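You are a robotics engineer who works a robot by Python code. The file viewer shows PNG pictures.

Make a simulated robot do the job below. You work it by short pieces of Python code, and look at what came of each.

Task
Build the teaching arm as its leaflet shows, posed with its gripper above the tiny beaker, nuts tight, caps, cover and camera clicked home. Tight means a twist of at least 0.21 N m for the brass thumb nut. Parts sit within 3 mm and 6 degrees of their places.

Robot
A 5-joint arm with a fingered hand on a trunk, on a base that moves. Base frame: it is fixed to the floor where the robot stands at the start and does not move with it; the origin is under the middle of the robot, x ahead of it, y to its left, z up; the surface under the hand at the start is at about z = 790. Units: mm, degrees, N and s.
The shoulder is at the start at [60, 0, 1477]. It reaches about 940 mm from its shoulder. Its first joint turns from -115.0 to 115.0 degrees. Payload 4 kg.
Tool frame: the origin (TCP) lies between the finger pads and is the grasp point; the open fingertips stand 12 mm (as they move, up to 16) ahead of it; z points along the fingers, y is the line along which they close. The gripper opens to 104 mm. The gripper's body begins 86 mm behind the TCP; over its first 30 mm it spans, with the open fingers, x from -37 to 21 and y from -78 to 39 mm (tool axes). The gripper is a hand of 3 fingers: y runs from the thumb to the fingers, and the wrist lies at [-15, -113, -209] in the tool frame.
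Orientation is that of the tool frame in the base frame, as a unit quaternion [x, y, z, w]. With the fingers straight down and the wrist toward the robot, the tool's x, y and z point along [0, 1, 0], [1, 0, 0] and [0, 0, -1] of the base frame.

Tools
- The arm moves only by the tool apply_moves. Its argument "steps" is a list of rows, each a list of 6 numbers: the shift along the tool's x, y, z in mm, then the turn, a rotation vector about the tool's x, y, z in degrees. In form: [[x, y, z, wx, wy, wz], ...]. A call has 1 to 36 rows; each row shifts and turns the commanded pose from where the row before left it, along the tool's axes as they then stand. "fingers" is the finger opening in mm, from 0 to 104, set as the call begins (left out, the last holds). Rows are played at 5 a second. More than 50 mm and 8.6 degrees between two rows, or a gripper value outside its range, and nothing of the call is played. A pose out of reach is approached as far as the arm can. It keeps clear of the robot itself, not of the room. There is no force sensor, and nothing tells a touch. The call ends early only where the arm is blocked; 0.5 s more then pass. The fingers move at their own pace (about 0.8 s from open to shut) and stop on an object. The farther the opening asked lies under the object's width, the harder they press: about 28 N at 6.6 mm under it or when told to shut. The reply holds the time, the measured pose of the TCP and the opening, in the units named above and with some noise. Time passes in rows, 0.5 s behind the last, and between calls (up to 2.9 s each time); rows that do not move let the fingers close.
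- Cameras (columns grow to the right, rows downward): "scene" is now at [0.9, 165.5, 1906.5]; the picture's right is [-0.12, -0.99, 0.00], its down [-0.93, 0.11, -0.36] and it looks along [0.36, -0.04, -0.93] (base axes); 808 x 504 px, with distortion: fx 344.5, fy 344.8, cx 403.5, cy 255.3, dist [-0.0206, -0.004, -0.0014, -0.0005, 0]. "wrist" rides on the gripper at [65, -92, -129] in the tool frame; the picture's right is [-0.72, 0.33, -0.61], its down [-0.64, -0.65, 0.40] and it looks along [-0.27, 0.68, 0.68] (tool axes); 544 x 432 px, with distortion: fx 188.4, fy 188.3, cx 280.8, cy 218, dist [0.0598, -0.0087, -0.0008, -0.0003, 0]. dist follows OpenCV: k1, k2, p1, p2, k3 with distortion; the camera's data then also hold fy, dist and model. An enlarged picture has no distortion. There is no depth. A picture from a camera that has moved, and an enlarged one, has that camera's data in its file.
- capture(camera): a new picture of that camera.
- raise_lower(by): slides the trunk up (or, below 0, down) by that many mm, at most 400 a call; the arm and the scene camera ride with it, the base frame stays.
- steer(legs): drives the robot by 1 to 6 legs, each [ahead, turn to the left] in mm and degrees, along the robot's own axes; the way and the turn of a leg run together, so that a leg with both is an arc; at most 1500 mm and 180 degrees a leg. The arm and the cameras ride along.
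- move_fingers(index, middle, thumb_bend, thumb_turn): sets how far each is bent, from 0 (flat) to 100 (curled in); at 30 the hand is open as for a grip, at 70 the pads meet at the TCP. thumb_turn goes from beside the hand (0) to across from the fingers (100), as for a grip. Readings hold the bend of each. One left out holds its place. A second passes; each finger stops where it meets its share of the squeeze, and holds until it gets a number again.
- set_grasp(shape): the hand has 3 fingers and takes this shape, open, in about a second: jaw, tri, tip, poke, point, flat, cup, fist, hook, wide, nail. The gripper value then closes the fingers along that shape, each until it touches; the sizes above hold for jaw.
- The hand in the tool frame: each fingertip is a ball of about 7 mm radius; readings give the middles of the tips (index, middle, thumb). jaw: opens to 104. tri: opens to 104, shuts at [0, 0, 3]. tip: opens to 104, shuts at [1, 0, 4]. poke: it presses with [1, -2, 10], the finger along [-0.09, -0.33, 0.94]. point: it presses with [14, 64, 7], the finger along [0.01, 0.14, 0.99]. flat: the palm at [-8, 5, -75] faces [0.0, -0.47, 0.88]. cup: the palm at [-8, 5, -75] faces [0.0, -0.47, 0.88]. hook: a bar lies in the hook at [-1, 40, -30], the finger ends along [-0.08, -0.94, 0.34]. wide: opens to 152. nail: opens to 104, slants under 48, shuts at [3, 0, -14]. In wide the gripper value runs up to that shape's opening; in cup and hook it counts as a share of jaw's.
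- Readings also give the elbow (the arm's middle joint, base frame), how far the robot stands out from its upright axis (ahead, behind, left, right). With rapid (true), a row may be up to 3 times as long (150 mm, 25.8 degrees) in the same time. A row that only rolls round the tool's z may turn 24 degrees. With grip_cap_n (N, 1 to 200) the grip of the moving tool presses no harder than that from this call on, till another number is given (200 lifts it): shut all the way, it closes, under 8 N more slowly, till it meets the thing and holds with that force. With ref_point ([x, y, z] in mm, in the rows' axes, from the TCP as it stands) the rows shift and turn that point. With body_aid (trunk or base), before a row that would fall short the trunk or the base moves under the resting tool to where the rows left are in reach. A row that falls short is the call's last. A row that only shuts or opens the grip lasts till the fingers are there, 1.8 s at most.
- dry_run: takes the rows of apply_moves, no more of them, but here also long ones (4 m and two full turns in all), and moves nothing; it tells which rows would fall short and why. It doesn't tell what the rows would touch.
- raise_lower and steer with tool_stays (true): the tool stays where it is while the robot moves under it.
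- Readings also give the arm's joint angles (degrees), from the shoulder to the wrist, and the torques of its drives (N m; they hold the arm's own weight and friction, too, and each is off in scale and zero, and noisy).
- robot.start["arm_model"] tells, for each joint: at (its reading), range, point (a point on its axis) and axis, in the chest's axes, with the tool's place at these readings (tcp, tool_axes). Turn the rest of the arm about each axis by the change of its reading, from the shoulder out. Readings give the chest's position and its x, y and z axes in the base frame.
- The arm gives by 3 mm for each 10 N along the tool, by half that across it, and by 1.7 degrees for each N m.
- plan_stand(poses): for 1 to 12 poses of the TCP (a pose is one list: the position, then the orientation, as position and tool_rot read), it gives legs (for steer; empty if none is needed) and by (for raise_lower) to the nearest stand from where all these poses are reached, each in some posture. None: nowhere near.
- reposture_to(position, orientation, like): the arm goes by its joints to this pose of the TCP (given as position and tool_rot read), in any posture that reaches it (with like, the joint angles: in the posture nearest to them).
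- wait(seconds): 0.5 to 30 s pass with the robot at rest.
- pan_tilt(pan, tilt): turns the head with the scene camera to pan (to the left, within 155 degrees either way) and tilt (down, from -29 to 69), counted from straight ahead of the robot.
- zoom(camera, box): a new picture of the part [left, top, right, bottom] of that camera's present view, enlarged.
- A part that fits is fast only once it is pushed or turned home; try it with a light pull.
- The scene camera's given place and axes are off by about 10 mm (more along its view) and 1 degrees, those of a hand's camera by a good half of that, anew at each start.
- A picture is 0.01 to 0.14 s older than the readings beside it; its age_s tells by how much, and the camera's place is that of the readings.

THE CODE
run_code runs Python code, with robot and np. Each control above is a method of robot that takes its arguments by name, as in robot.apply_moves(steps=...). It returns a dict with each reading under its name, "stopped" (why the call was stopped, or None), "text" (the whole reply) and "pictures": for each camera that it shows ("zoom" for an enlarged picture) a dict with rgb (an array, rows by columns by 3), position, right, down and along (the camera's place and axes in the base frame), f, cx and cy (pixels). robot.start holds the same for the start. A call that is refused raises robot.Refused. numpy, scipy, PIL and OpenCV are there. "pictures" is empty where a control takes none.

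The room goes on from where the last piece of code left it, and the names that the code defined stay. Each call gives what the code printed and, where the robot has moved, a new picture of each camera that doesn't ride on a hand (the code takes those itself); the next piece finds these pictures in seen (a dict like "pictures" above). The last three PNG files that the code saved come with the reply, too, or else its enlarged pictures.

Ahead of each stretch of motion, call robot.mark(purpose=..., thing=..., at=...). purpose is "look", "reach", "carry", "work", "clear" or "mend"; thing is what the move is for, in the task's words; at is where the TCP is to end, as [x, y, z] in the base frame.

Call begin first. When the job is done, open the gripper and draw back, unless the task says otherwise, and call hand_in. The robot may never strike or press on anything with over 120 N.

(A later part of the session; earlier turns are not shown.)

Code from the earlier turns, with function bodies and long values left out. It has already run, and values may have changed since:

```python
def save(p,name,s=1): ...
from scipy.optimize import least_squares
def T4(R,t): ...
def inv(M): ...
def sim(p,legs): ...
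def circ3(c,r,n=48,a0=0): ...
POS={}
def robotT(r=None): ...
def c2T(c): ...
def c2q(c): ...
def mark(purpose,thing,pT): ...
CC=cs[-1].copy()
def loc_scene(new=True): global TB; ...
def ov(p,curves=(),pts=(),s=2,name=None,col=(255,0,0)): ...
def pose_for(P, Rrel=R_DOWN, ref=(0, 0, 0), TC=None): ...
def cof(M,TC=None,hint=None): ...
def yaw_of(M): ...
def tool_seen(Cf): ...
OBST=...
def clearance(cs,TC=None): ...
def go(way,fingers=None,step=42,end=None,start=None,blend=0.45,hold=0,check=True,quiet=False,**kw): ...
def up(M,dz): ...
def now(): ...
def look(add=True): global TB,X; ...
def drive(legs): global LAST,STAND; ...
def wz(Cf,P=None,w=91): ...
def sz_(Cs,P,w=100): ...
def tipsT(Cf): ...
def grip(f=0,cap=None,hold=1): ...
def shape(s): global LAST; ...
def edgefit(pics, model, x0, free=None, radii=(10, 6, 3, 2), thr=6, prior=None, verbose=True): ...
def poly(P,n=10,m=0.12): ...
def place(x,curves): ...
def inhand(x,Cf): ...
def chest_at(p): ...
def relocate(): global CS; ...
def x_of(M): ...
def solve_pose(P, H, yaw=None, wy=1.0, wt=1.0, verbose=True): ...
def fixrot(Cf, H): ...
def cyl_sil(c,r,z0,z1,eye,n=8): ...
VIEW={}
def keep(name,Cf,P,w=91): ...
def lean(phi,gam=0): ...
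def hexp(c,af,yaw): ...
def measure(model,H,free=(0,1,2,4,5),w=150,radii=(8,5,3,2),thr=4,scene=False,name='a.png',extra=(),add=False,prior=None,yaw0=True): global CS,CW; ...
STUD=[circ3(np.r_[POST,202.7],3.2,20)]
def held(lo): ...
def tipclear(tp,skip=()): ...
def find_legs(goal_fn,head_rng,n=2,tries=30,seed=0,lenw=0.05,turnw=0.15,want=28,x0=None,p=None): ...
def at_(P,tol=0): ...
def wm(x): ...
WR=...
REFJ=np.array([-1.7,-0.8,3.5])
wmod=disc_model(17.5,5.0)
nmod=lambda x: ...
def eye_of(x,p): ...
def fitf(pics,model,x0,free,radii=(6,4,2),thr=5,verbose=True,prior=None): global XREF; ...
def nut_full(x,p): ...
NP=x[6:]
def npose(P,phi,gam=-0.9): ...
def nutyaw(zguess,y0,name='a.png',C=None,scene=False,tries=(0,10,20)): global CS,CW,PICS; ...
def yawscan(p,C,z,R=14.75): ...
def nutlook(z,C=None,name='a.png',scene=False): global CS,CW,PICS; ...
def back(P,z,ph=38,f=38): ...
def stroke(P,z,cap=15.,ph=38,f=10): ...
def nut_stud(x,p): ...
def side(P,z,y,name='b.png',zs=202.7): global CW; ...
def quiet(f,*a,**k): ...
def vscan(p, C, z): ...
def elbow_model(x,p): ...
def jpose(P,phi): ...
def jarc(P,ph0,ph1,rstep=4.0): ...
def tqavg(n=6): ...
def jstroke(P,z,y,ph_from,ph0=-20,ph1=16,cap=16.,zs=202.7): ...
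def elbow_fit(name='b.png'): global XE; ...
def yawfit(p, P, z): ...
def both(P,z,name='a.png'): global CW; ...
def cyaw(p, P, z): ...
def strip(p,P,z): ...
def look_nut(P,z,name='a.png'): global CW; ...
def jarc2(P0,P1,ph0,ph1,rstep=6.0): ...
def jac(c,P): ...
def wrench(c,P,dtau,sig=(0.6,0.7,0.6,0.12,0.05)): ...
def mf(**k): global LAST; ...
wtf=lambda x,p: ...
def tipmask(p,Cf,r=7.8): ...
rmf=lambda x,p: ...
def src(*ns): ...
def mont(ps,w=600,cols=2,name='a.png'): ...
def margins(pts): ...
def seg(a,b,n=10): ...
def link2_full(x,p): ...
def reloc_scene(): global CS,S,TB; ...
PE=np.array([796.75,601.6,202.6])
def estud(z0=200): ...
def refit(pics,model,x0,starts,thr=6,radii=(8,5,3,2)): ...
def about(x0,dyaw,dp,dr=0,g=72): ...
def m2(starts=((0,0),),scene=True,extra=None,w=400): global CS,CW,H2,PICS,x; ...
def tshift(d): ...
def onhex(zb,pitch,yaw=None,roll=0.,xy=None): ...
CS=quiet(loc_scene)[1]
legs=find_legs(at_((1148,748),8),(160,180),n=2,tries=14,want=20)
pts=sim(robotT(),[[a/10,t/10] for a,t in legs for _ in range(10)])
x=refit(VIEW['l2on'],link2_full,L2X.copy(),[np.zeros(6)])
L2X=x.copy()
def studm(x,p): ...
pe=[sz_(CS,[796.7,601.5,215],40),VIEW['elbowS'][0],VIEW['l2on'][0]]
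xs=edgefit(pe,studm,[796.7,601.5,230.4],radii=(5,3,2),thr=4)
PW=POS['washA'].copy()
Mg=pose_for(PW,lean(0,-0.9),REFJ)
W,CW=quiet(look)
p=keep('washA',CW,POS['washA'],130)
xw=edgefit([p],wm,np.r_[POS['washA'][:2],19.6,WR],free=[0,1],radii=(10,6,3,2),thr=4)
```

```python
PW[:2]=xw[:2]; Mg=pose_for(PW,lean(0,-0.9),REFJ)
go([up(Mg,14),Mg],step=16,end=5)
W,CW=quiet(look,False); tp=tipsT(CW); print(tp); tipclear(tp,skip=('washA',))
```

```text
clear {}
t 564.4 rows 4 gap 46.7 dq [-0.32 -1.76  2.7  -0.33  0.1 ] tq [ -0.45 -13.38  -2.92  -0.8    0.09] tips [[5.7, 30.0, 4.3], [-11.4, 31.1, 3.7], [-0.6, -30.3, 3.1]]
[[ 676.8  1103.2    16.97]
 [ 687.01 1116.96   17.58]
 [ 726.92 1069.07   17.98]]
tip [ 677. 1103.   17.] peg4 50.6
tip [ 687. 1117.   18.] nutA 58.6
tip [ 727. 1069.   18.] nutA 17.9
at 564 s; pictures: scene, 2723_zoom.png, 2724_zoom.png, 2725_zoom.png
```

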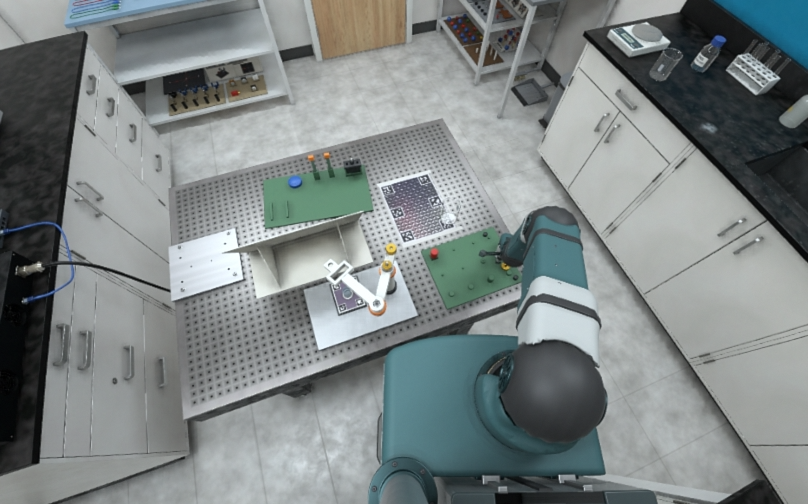

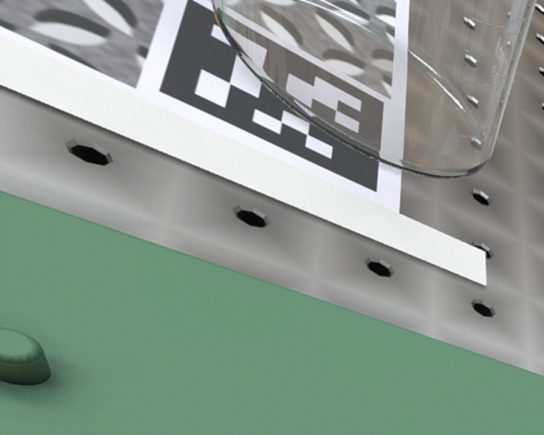

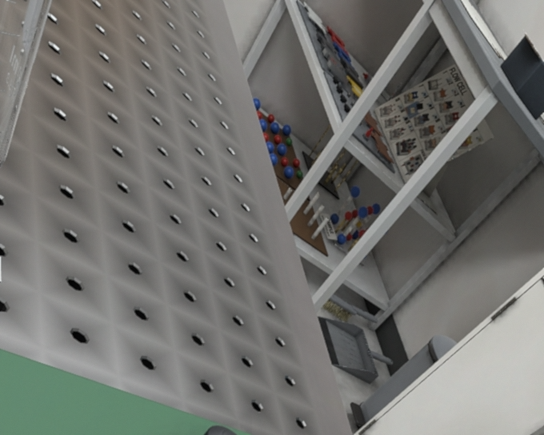

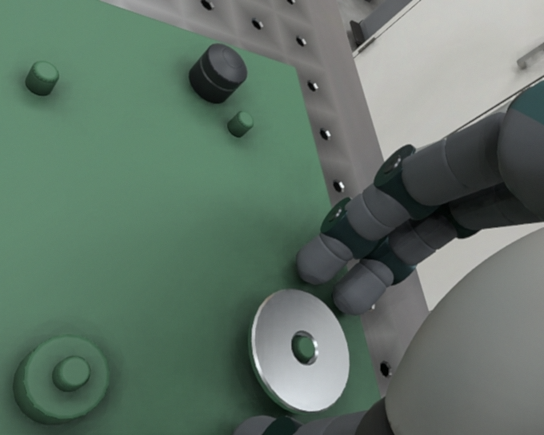

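```python
grip(22,cap=6,hold=5)
Hw=inv(now())@T4(np.eye(3),np.r_[xw[:2],19.6])
mark('carry','washer',[797,602,215])
go([up(now(),30)],step=14,start=4,end=10); held(20)
x,Hw=quiet(measure,wmod,Hw,w=110); print(x_of(Hw))
```

```text
t 566.0 rows 5 gap 30.3 dq [-0.32 -1.66  2.8  -0.43  0.1 ] tq [ -0.57 -13.81  -3.26  -0.87   0.17] tips [[6.2, 20.5, 3.8], [-10.7, 20.6, 3.2], [-0.3, -23.0, 3.2]]
clear {}
t 567.1 rows 3 gap 30.4 dq [-0.32 -1.55  2.52 -0.56  0.2 ] tq [ -0.29 -13.96  -2.71  -0.76   0.07] tips [[6.2, 20.5, 3.8], [-10.7, 20.6, 3.2], [0.3, -21.9, 3.3]]
fit [ 703.56 1088.     51.45    0.31   -0.27   -0.49] inl 50 / 100 sd [0.07 0.22 0.25 0.19 0.22]
[  0.13  -0.63  -0.34  49.54   0.51 179.14]
at 567 s; pictures: scene, a.png
```

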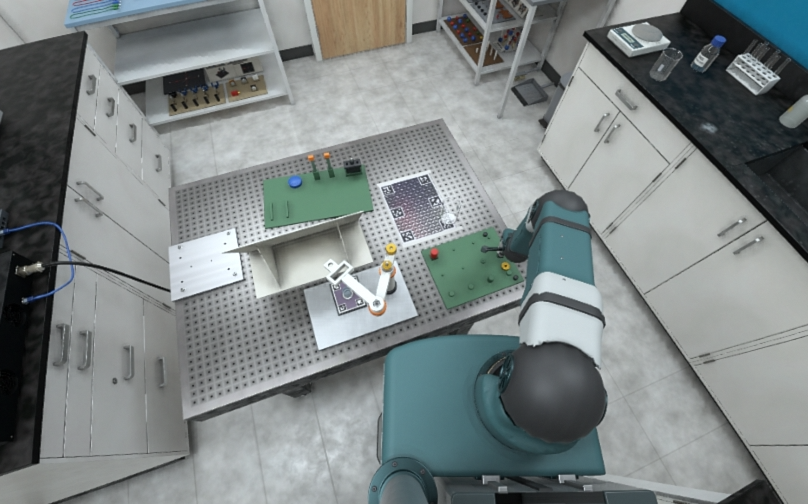

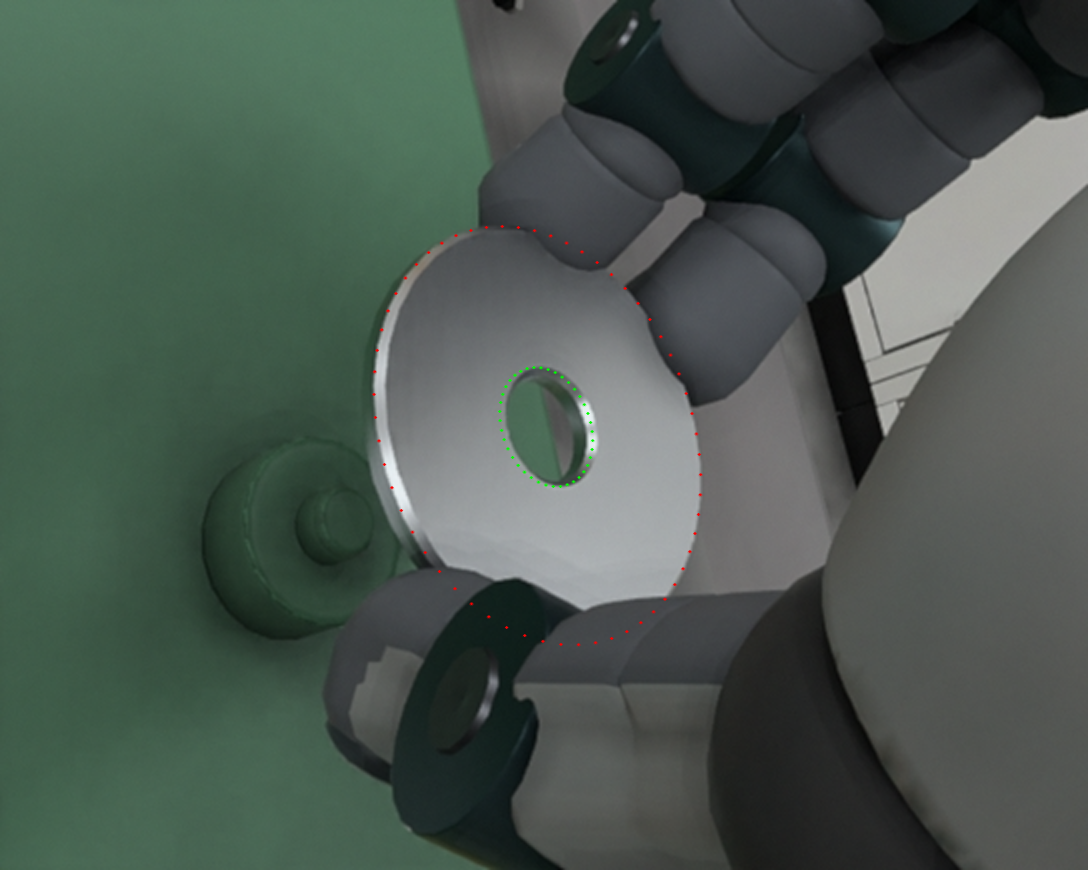

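```python
PE[:2]=[796.9,601.9]
Hw[:3,3]=[-0.6,0.4,1.2]
M=solve_pose(np.r_[PE[:2],241.5],Hw)
c1=CC.copy(); c1[2]+=170; c1[1]-=40; c1[0]+=8
c2=cof(up(M,35)); c2[0]-=7
go([c1,c2,M],step=34,start=12,end=7); held(20)
x,Hw=quiet(measure,wmod,Hw,w=110,scene=True,extra=estud()[:1],add=True); print(x_of(Hw))
```

```text
part [796.9  601.9  241.5   58.28   0.    -0.  ] hand tilt [ 0.17 -0.98]
clear {'post': (114, 'palm'), 'link1': (55, 'palm'), 'link2': (80, 'palm')}
t 571.6 rows 20 gap 30.3 dq [-0.84 -1.71  1.02  0.88  0.53] tq [ -0.94 -11.01   1.09  -0.67   0.16] tips [[6.2, 20.5, 3.8], [-10.7, 20.6, 3.2], [0.3, -21.9, 3.3]]
fit [798.93 601.32 246.16  58.72  -2.85   0.45] inl 94 / 200 sd [0.08 0.03 0.1  0.17 0.35]
[  0.4   -0.77  -1.21  49.58   3.04 179.6 ]
at 572 s; pictures: scene, a.png, b.png
```

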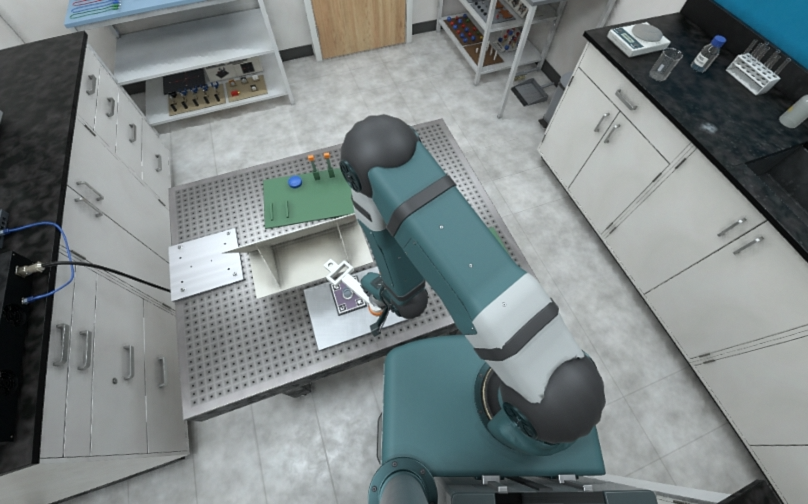

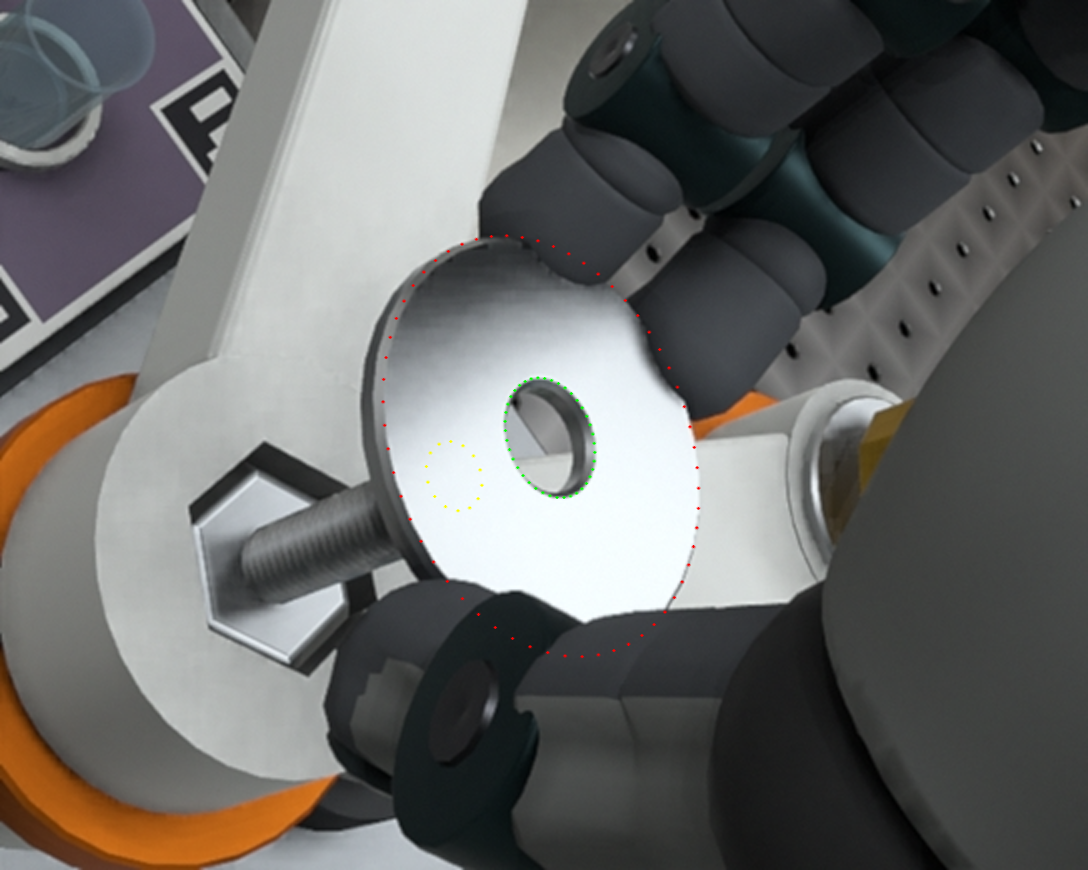

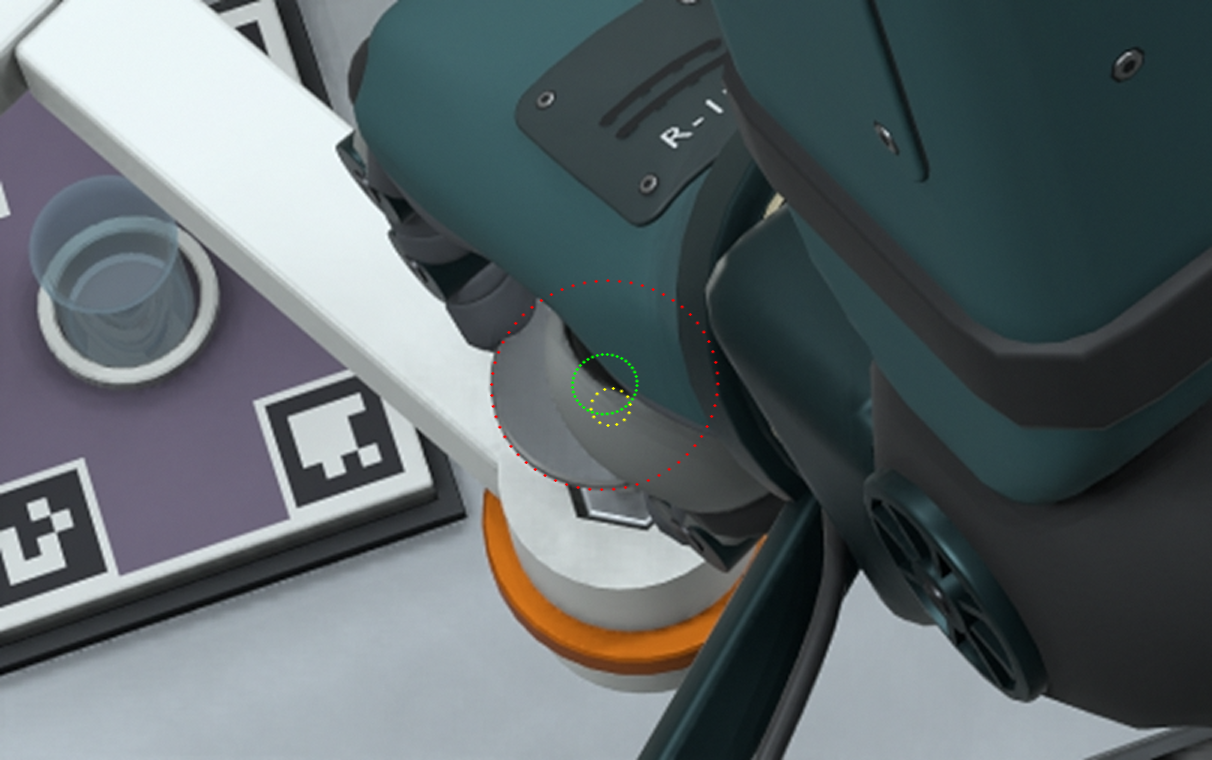

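```python
def arcs(c,r,a0,half,n=20): a=a0+np.radians(np.linspace(-half,half,n)); return np.c_[c[0]+r*np.cos(a),c[1]+r*np.sin(a),np.full(n,c[2])]
def wsil(x,p):
    eye=eye_of(x,p); a=np.arctan2(eye[1],eye[0])
    return place(x[:6],[arcs([0,0,-0.4],17.5,a+np.pi,85,30),arcs([0,0,-3.1],17.5,a,85,30),arcs([0,0,-0.3],4.6,a,55,10),arcs([0,0,-3.2],4.6,a+np.pi,55,10)])
pw=wz(CW,x[:3],110); ps=sz_(CS,x[:3],40)
for p in (pw,ps): p['mask']=tipmask(p,CW)
x2=fitf([pw,ps],wsil,x.copy(),[0,1,2,4,5],radii=(10,6,3,2),thr=4)
ov(pw,wsil(x2,pw)+estud()[:1]+cyl_sil(PE,3.9,200,222,np.array(pw['position']),12),name='a.png'); ov(ps,wsil(x2,ps),s=1.5,name='b.png'); print(x_of(inhand(x2,CW)))
```

```text
fit [797.22 601.6  244.76  58.72  -0.82   0.68] inl 56 / 160 sd [0.07 0.03 0.09 0.21 0.4 ]
[ -0.41   0.75   0.21  49.55   1.01 179.84]
at 572 s; pictures: a.png, b.png
```

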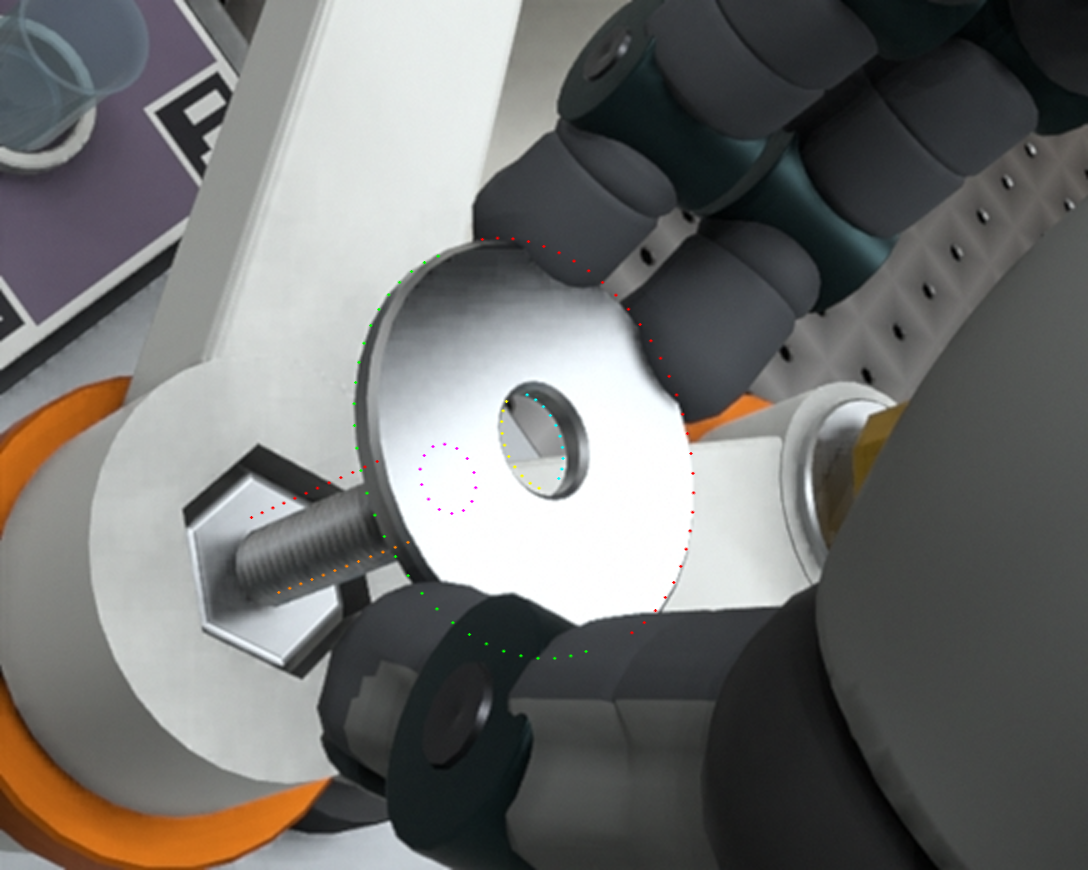

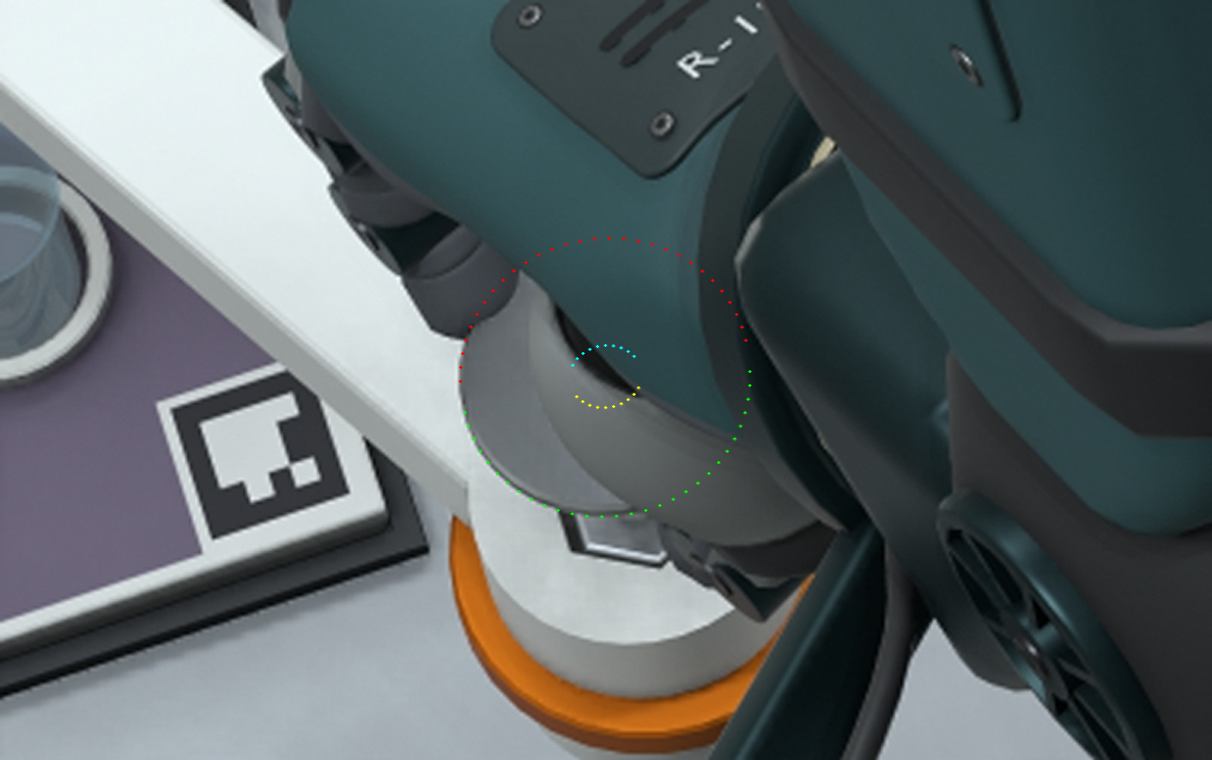

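```python
def elb2(x,p):
    eye=np.array(p['position'])
    return poly(hexp([x[0],x[1],x[2]],20.2,-151.3+30),6,0.15)+cyl_sil(x[:2],3.95,202,212,eye,12)+[arcs([x[0],x[1],x[2]],20.9,np.radians(28.7),120,30)]
xe=edgefit([pw,pe[0],VIEW['l2on'][0]],elb2,[796.9,601.9,202.],radii=(8,5,3,2),thr=4); ov(pw,elb2(xe,pw),name='a.png')
xe2=edgefit([pw],lambda x,p: cyl_sil(x[:2],3.95,202,212,np.array(p['position']),12),xe,free=[0,1],radii=(6,3,2),thr=4,prior=[1,1,1])
```

```text
fit [796.89 602.75 201.73] inl 197 / 270 sd [0.04 0.02 0.09]
fit [796.83 603.24 201.73] inl 25 / 24 sd [0.39 0.14]
at 572 s; pictures: a.png
```

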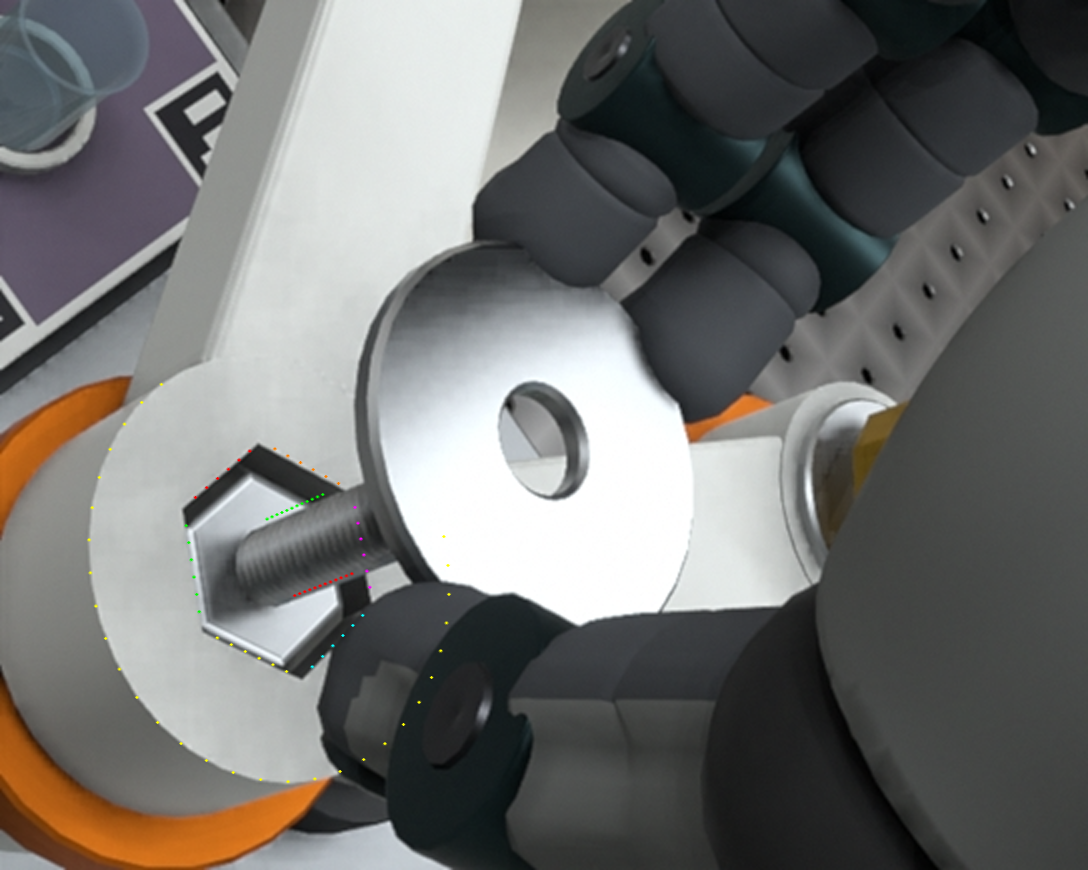

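```python
PE[:2]=[797.1,603.0]; Hw=inhand(x2,CW); Hc=fixrot(CW,Hw)
M1=solve_pose(np.r_[PE[:2],238],Hc); M2=solve_pose(np.r_[PE[:2],227],Hc)
go([M1,M2],step=5,start=3,end=3,blend=0.3); held(20)
W,CW=quiet(look,False); pw=wz(CW,np.r_[PE[:2],222],110); pw['mask']=tipmask(pw,CW); x0=x_of(tool_seen(CW)@Hw); print(x0)
ov(pw,wsil(x0,pw)+estud()[:1],name='a.png')
```

```text
part [797.1  603.   238.    60.04   0.     0.  ] hand tilt [-0.9  -1.01]
part [797.1  603.   227.    60.04   0.     0.  ] hand tilt [-0.9  -1.01]
clear {'link1': (40, 'palm'), 'link2': (65, 'palm')}
t 573.0 rows 5 gap 30.3 dq [-0.88 -1.49  0.97  0.74  0.56] tq [ -0.29 -10.84   0.93  -0.78   0.11] tips [[6.2, 20.5, 3.8], [-10.1, 20.1, 2.9], [-0.3, -23.2, 3.2]]
[797.44 602.65 225.82  60.04  -0.05   0.02]
at 573 s; pictures: scene, a.png
```

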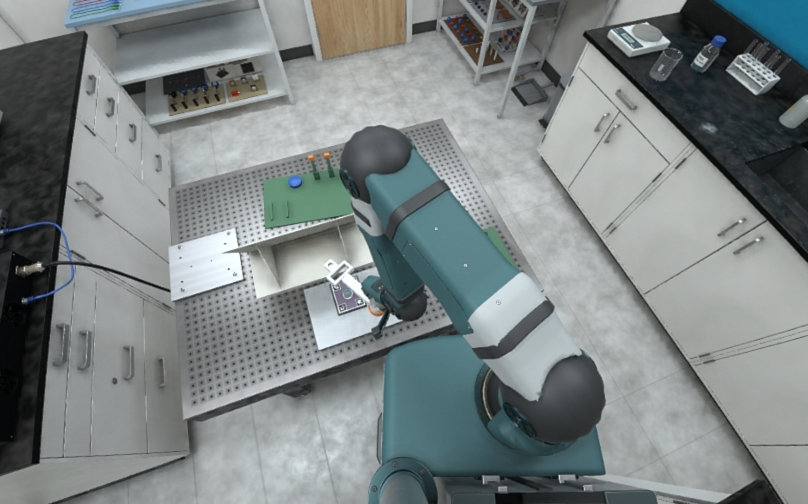

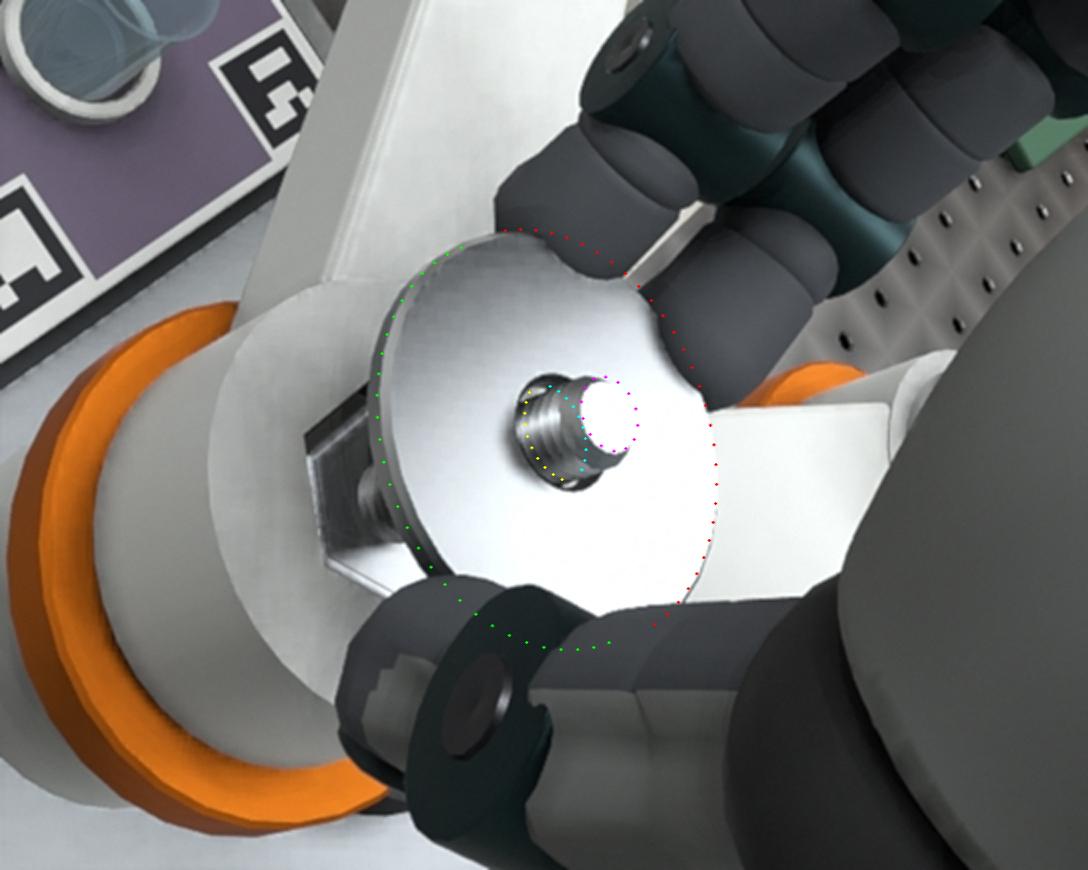

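```python
go([tshift([-0.3,0.3,-12])],step=6,start=4,end=3)
M0=now(); mark('clear','washer',M0[:3,3]+[0,0,60])
grip(42,hold=2)
c2=cof(up(M0,75)); c2[0]-=10
go([up(M0,50),c2],step=30,start=10,blend=0.35)
shape('tip')
W,CW=quiet(look); CS=quiet(loc_scene)[1]
save(sz_(CS,np.r_[PE[:2],205],45),'b.png',1.5)
print([ (np.array(p['position']).round()) for p in VIEW['S_nutA']], [ (np.array(p['position']).round()) for p in VIEW['washA']])
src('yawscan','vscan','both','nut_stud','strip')
```

```text
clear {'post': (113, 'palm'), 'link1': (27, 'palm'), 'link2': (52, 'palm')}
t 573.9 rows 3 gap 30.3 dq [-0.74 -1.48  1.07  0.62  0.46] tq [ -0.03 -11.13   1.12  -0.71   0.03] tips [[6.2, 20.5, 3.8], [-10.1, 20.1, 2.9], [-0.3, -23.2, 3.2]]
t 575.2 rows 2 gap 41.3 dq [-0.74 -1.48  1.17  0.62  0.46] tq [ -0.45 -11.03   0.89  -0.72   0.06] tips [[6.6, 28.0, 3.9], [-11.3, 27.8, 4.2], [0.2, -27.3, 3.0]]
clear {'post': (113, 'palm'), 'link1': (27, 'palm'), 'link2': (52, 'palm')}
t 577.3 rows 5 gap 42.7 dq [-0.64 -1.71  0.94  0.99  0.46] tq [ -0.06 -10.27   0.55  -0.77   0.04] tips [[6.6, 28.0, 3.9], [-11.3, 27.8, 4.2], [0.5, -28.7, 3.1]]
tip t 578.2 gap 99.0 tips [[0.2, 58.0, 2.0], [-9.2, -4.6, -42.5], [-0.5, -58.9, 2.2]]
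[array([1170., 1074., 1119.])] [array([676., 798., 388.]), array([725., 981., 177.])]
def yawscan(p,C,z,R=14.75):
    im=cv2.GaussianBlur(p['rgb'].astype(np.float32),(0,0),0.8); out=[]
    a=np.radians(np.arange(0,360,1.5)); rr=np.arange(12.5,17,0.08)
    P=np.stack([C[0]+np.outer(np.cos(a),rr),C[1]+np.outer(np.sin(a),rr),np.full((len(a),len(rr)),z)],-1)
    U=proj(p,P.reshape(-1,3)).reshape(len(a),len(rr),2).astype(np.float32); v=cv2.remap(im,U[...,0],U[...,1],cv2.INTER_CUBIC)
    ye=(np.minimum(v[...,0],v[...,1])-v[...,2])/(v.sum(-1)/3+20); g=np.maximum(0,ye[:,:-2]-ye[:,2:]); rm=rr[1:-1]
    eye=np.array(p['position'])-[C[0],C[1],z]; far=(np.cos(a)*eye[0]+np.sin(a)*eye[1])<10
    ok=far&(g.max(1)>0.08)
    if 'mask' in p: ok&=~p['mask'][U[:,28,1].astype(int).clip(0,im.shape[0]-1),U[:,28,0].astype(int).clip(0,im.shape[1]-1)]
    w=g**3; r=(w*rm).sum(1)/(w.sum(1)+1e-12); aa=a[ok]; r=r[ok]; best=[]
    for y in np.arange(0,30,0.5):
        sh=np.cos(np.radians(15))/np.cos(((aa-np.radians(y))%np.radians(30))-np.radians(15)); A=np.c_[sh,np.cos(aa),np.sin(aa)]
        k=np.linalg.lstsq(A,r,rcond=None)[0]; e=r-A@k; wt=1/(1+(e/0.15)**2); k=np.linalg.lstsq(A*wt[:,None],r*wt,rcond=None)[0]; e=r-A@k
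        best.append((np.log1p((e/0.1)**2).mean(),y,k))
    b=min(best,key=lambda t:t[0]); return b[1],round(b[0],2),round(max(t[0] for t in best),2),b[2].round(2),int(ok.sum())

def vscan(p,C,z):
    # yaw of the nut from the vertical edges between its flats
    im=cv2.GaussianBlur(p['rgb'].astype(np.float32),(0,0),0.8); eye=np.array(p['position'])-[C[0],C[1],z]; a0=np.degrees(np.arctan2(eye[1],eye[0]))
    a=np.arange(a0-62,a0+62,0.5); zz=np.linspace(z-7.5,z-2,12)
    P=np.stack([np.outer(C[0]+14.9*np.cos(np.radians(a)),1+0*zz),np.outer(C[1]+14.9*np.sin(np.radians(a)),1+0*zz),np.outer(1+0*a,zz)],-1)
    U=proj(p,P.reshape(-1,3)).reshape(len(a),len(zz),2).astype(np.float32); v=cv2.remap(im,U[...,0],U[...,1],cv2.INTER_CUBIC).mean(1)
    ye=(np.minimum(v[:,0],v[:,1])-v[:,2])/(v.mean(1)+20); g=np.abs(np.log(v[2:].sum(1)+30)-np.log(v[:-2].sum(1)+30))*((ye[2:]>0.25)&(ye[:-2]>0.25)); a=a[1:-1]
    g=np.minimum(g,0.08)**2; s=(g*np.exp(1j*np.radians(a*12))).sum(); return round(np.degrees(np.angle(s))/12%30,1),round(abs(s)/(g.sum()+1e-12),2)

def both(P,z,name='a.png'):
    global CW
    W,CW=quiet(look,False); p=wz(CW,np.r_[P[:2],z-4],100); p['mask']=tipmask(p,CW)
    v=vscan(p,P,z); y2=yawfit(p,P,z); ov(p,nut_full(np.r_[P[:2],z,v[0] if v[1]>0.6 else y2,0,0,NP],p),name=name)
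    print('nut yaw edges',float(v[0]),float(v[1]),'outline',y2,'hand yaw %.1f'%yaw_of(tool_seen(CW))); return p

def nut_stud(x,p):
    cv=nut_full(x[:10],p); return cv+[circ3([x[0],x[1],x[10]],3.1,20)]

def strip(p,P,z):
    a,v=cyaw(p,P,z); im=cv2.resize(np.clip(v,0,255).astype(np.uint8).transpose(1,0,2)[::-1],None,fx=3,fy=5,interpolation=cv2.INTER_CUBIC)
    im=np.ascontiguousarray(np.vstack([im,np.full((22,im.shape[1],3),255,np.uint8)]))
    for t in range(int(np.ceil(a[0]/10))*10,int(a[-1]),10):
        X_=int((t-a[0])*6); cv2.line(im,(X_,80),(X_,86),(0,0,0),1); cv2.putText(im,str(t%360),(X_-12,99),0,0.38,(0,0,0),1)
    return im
at 578 s; pictures: scene, b.png
```

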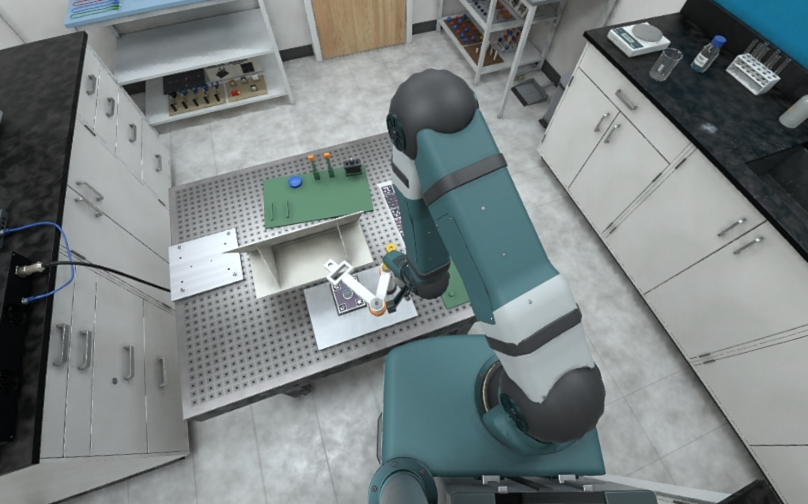

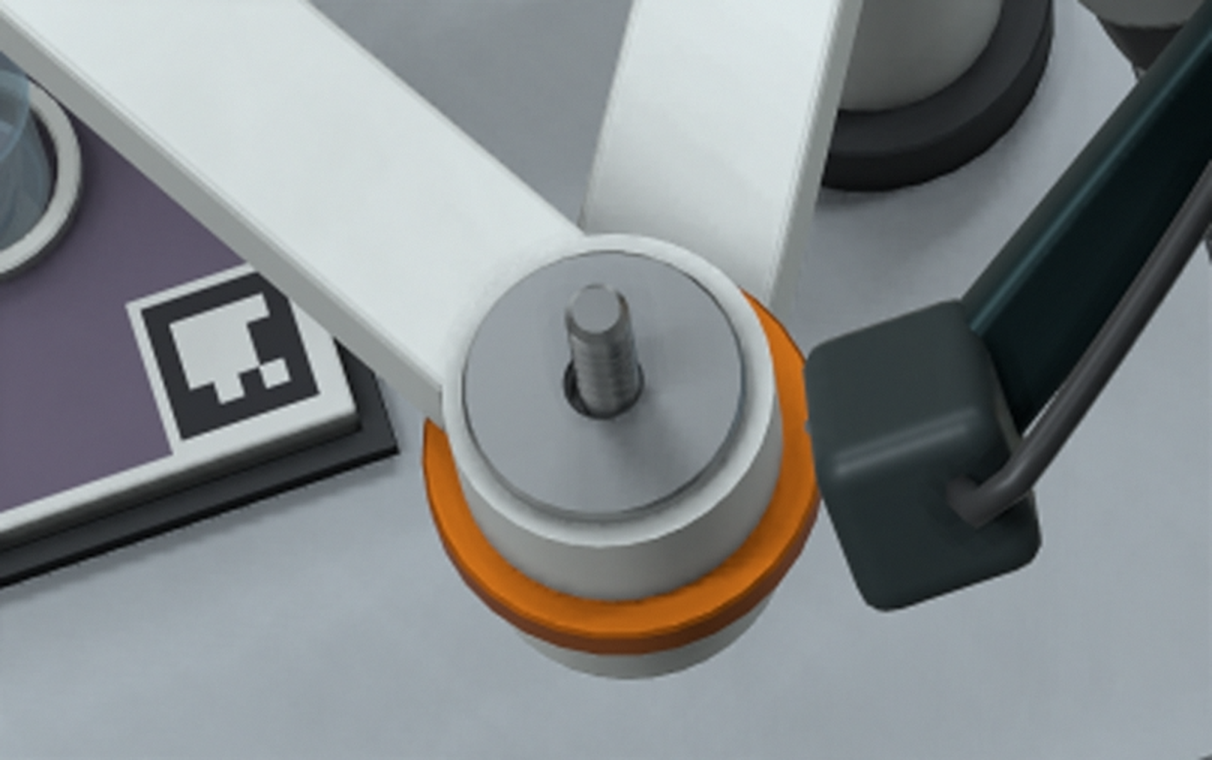

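```python
PN=POS['nutA'].copy(); PN[2]=18.7
Mg=npose(PN,20); print(yaw_of(Mg),cof(Mg),c2q(cof(Mg)))
mark('reach','brass thumb nut',Mg[:3,3])
go([up(Mg,190),up(Mg,36)],fingers=44,end=12)
W,CW=quiet(look); CS=quiet(loc_scene)[1]
pw=wz(CW,POS['nutA'],100); ps=sz_(CS,POS['nutA'],40)
for p in (pw,ps): p['mask']=tipmask(p,CW)
print(yawscan(pw,POS['nutA'],21.9),vscan(pw,POS['nutA'],22.2))
y=yawscan(pw,POS['nutA'],21.9)[0]
xn=fitf([pw],nut_full,np.r_[POS['nutA'][:2],22.2,y,0,0,NP],[0,1,3],radii=(8,5,3,2),thr=3); ov(pw,nut_full(xn,pw),name='a.png'); ov(ps,nut_full(xn,ps),s=1.5,name='b.png'); print(tipsT(CW),yaw_of(tool_seen(CW)))
```

```text
110.3366273572266 [ -25.46  386.93 -483.42  137.81   30.61] [ 25.46 106.87  67.33 -36.39  30.61]
clear {}
t 582.1 rows 16 gap 43.5 dq [-0.26 -1.29  2.22 -0.54 -0.21] tq [  0.35 -13.26  -1.36  -0.87   0.01] tips [[0.1, 28.2, 4.0], [-8.6, -3.6, -47.3], [0.7, -30.1, 1.9]]
(np.float64(23.5), np.float64(0.27), np.float64(1.91), array([15.01, -0.36,  0.13]), 122) (np.float64(19.9), np.float64(0.55))
fit [ 754.01 1087.15   22.2    22.5     0.      0.     14.52   14.49    5.08    9.09] inl 56 / 119 sd [0.03 0.03 0.62]
[[ 744.01 1114.5    52.71]
 [ 779.27 1093.36   97.74]
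 [ 764.83 1060.03   54.27]] 110.77455972131676
at 582 s; pictures: scene, a.png, b.png
```

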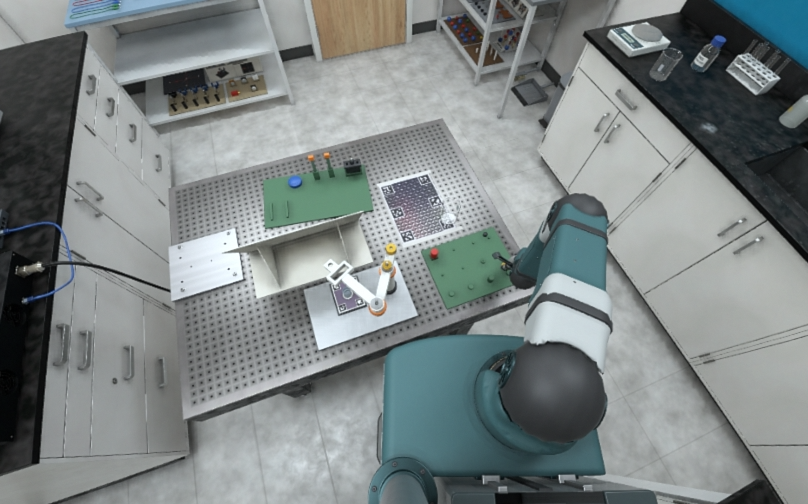

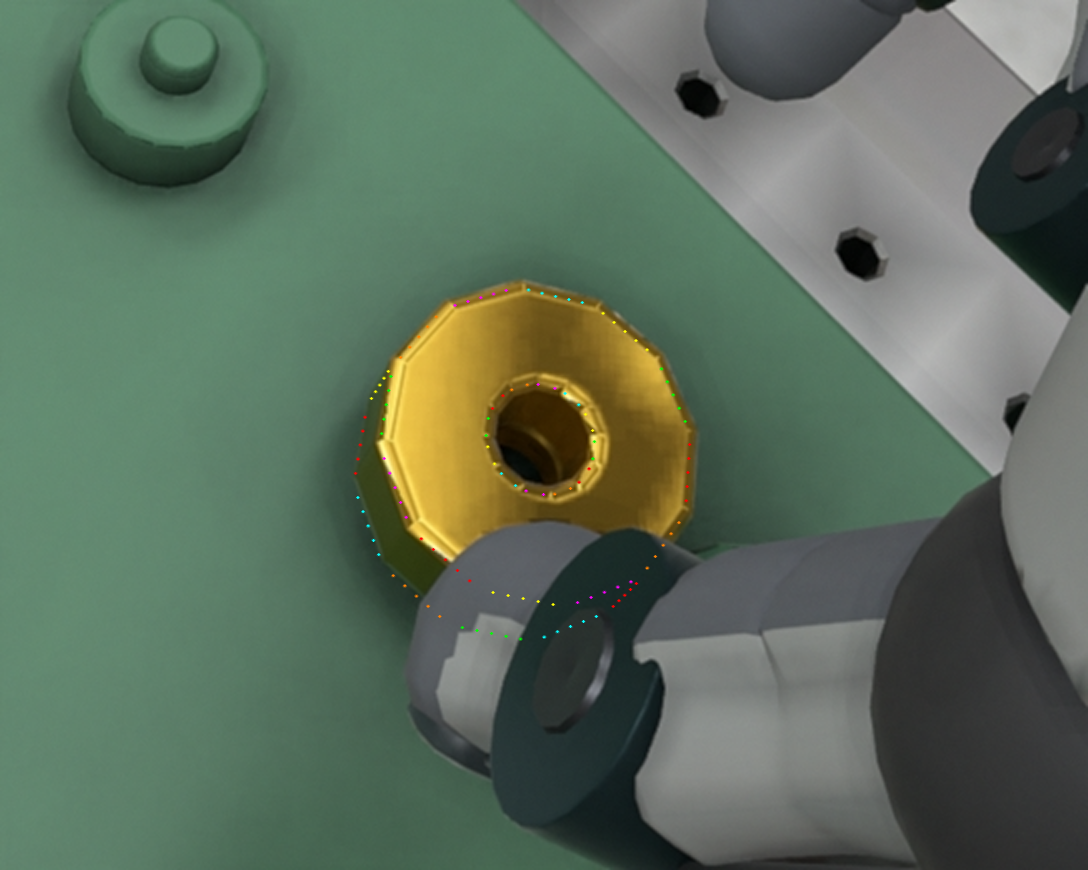

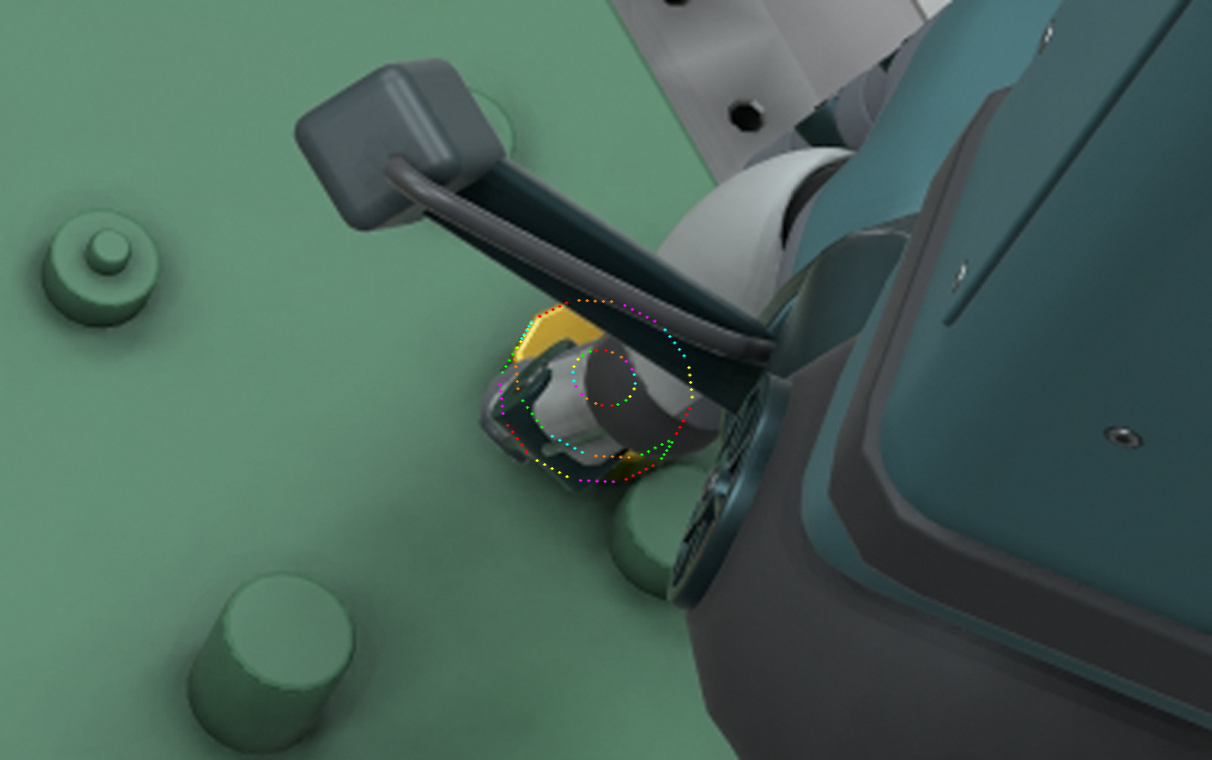

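```python
PN=np.r_[xn[:2],18.7]
ph=least_squares(lambda v:[yaw_of(npose(PN,v[0]))+0.4-127.7],[8.]).x[0]; print(ph)
Mg=npose(PN,ph)
go([up(Mg,20),Mg],step=20,end=5,blend=0.35)
W,CW=quiet(look,False); tp=tipsT(CW); print(tp,(tp[0]+tp[2])/2,yaw_of(tool_seen(CW)))
pw=wz(CW,POS['nutA'],110); ov(pw,nut_full(xn,pw),name='a.png')
```

```text
6.422406410676079
clear {}
t 584.1 rows 5 gap 43.5 dq [-0.33 -1.24  2.15 -0.54 -0.08] tq [ -0.25 -13.03  -1.96  -0.8    0.09] tips [[0.1, 28.2, 4.0], [-8.6, -3.6, -47.3], [0.7, -30.1, 1.9]]
[[ 735.87 1109.03   17.57]
 [ 766.82 1092.26   67.37]
 [ 771.22 1062.65   19.27]] [ 753.55 1085.84   18.42] 127.67083518724228
at 584 s; pictures: scene, a.png
```

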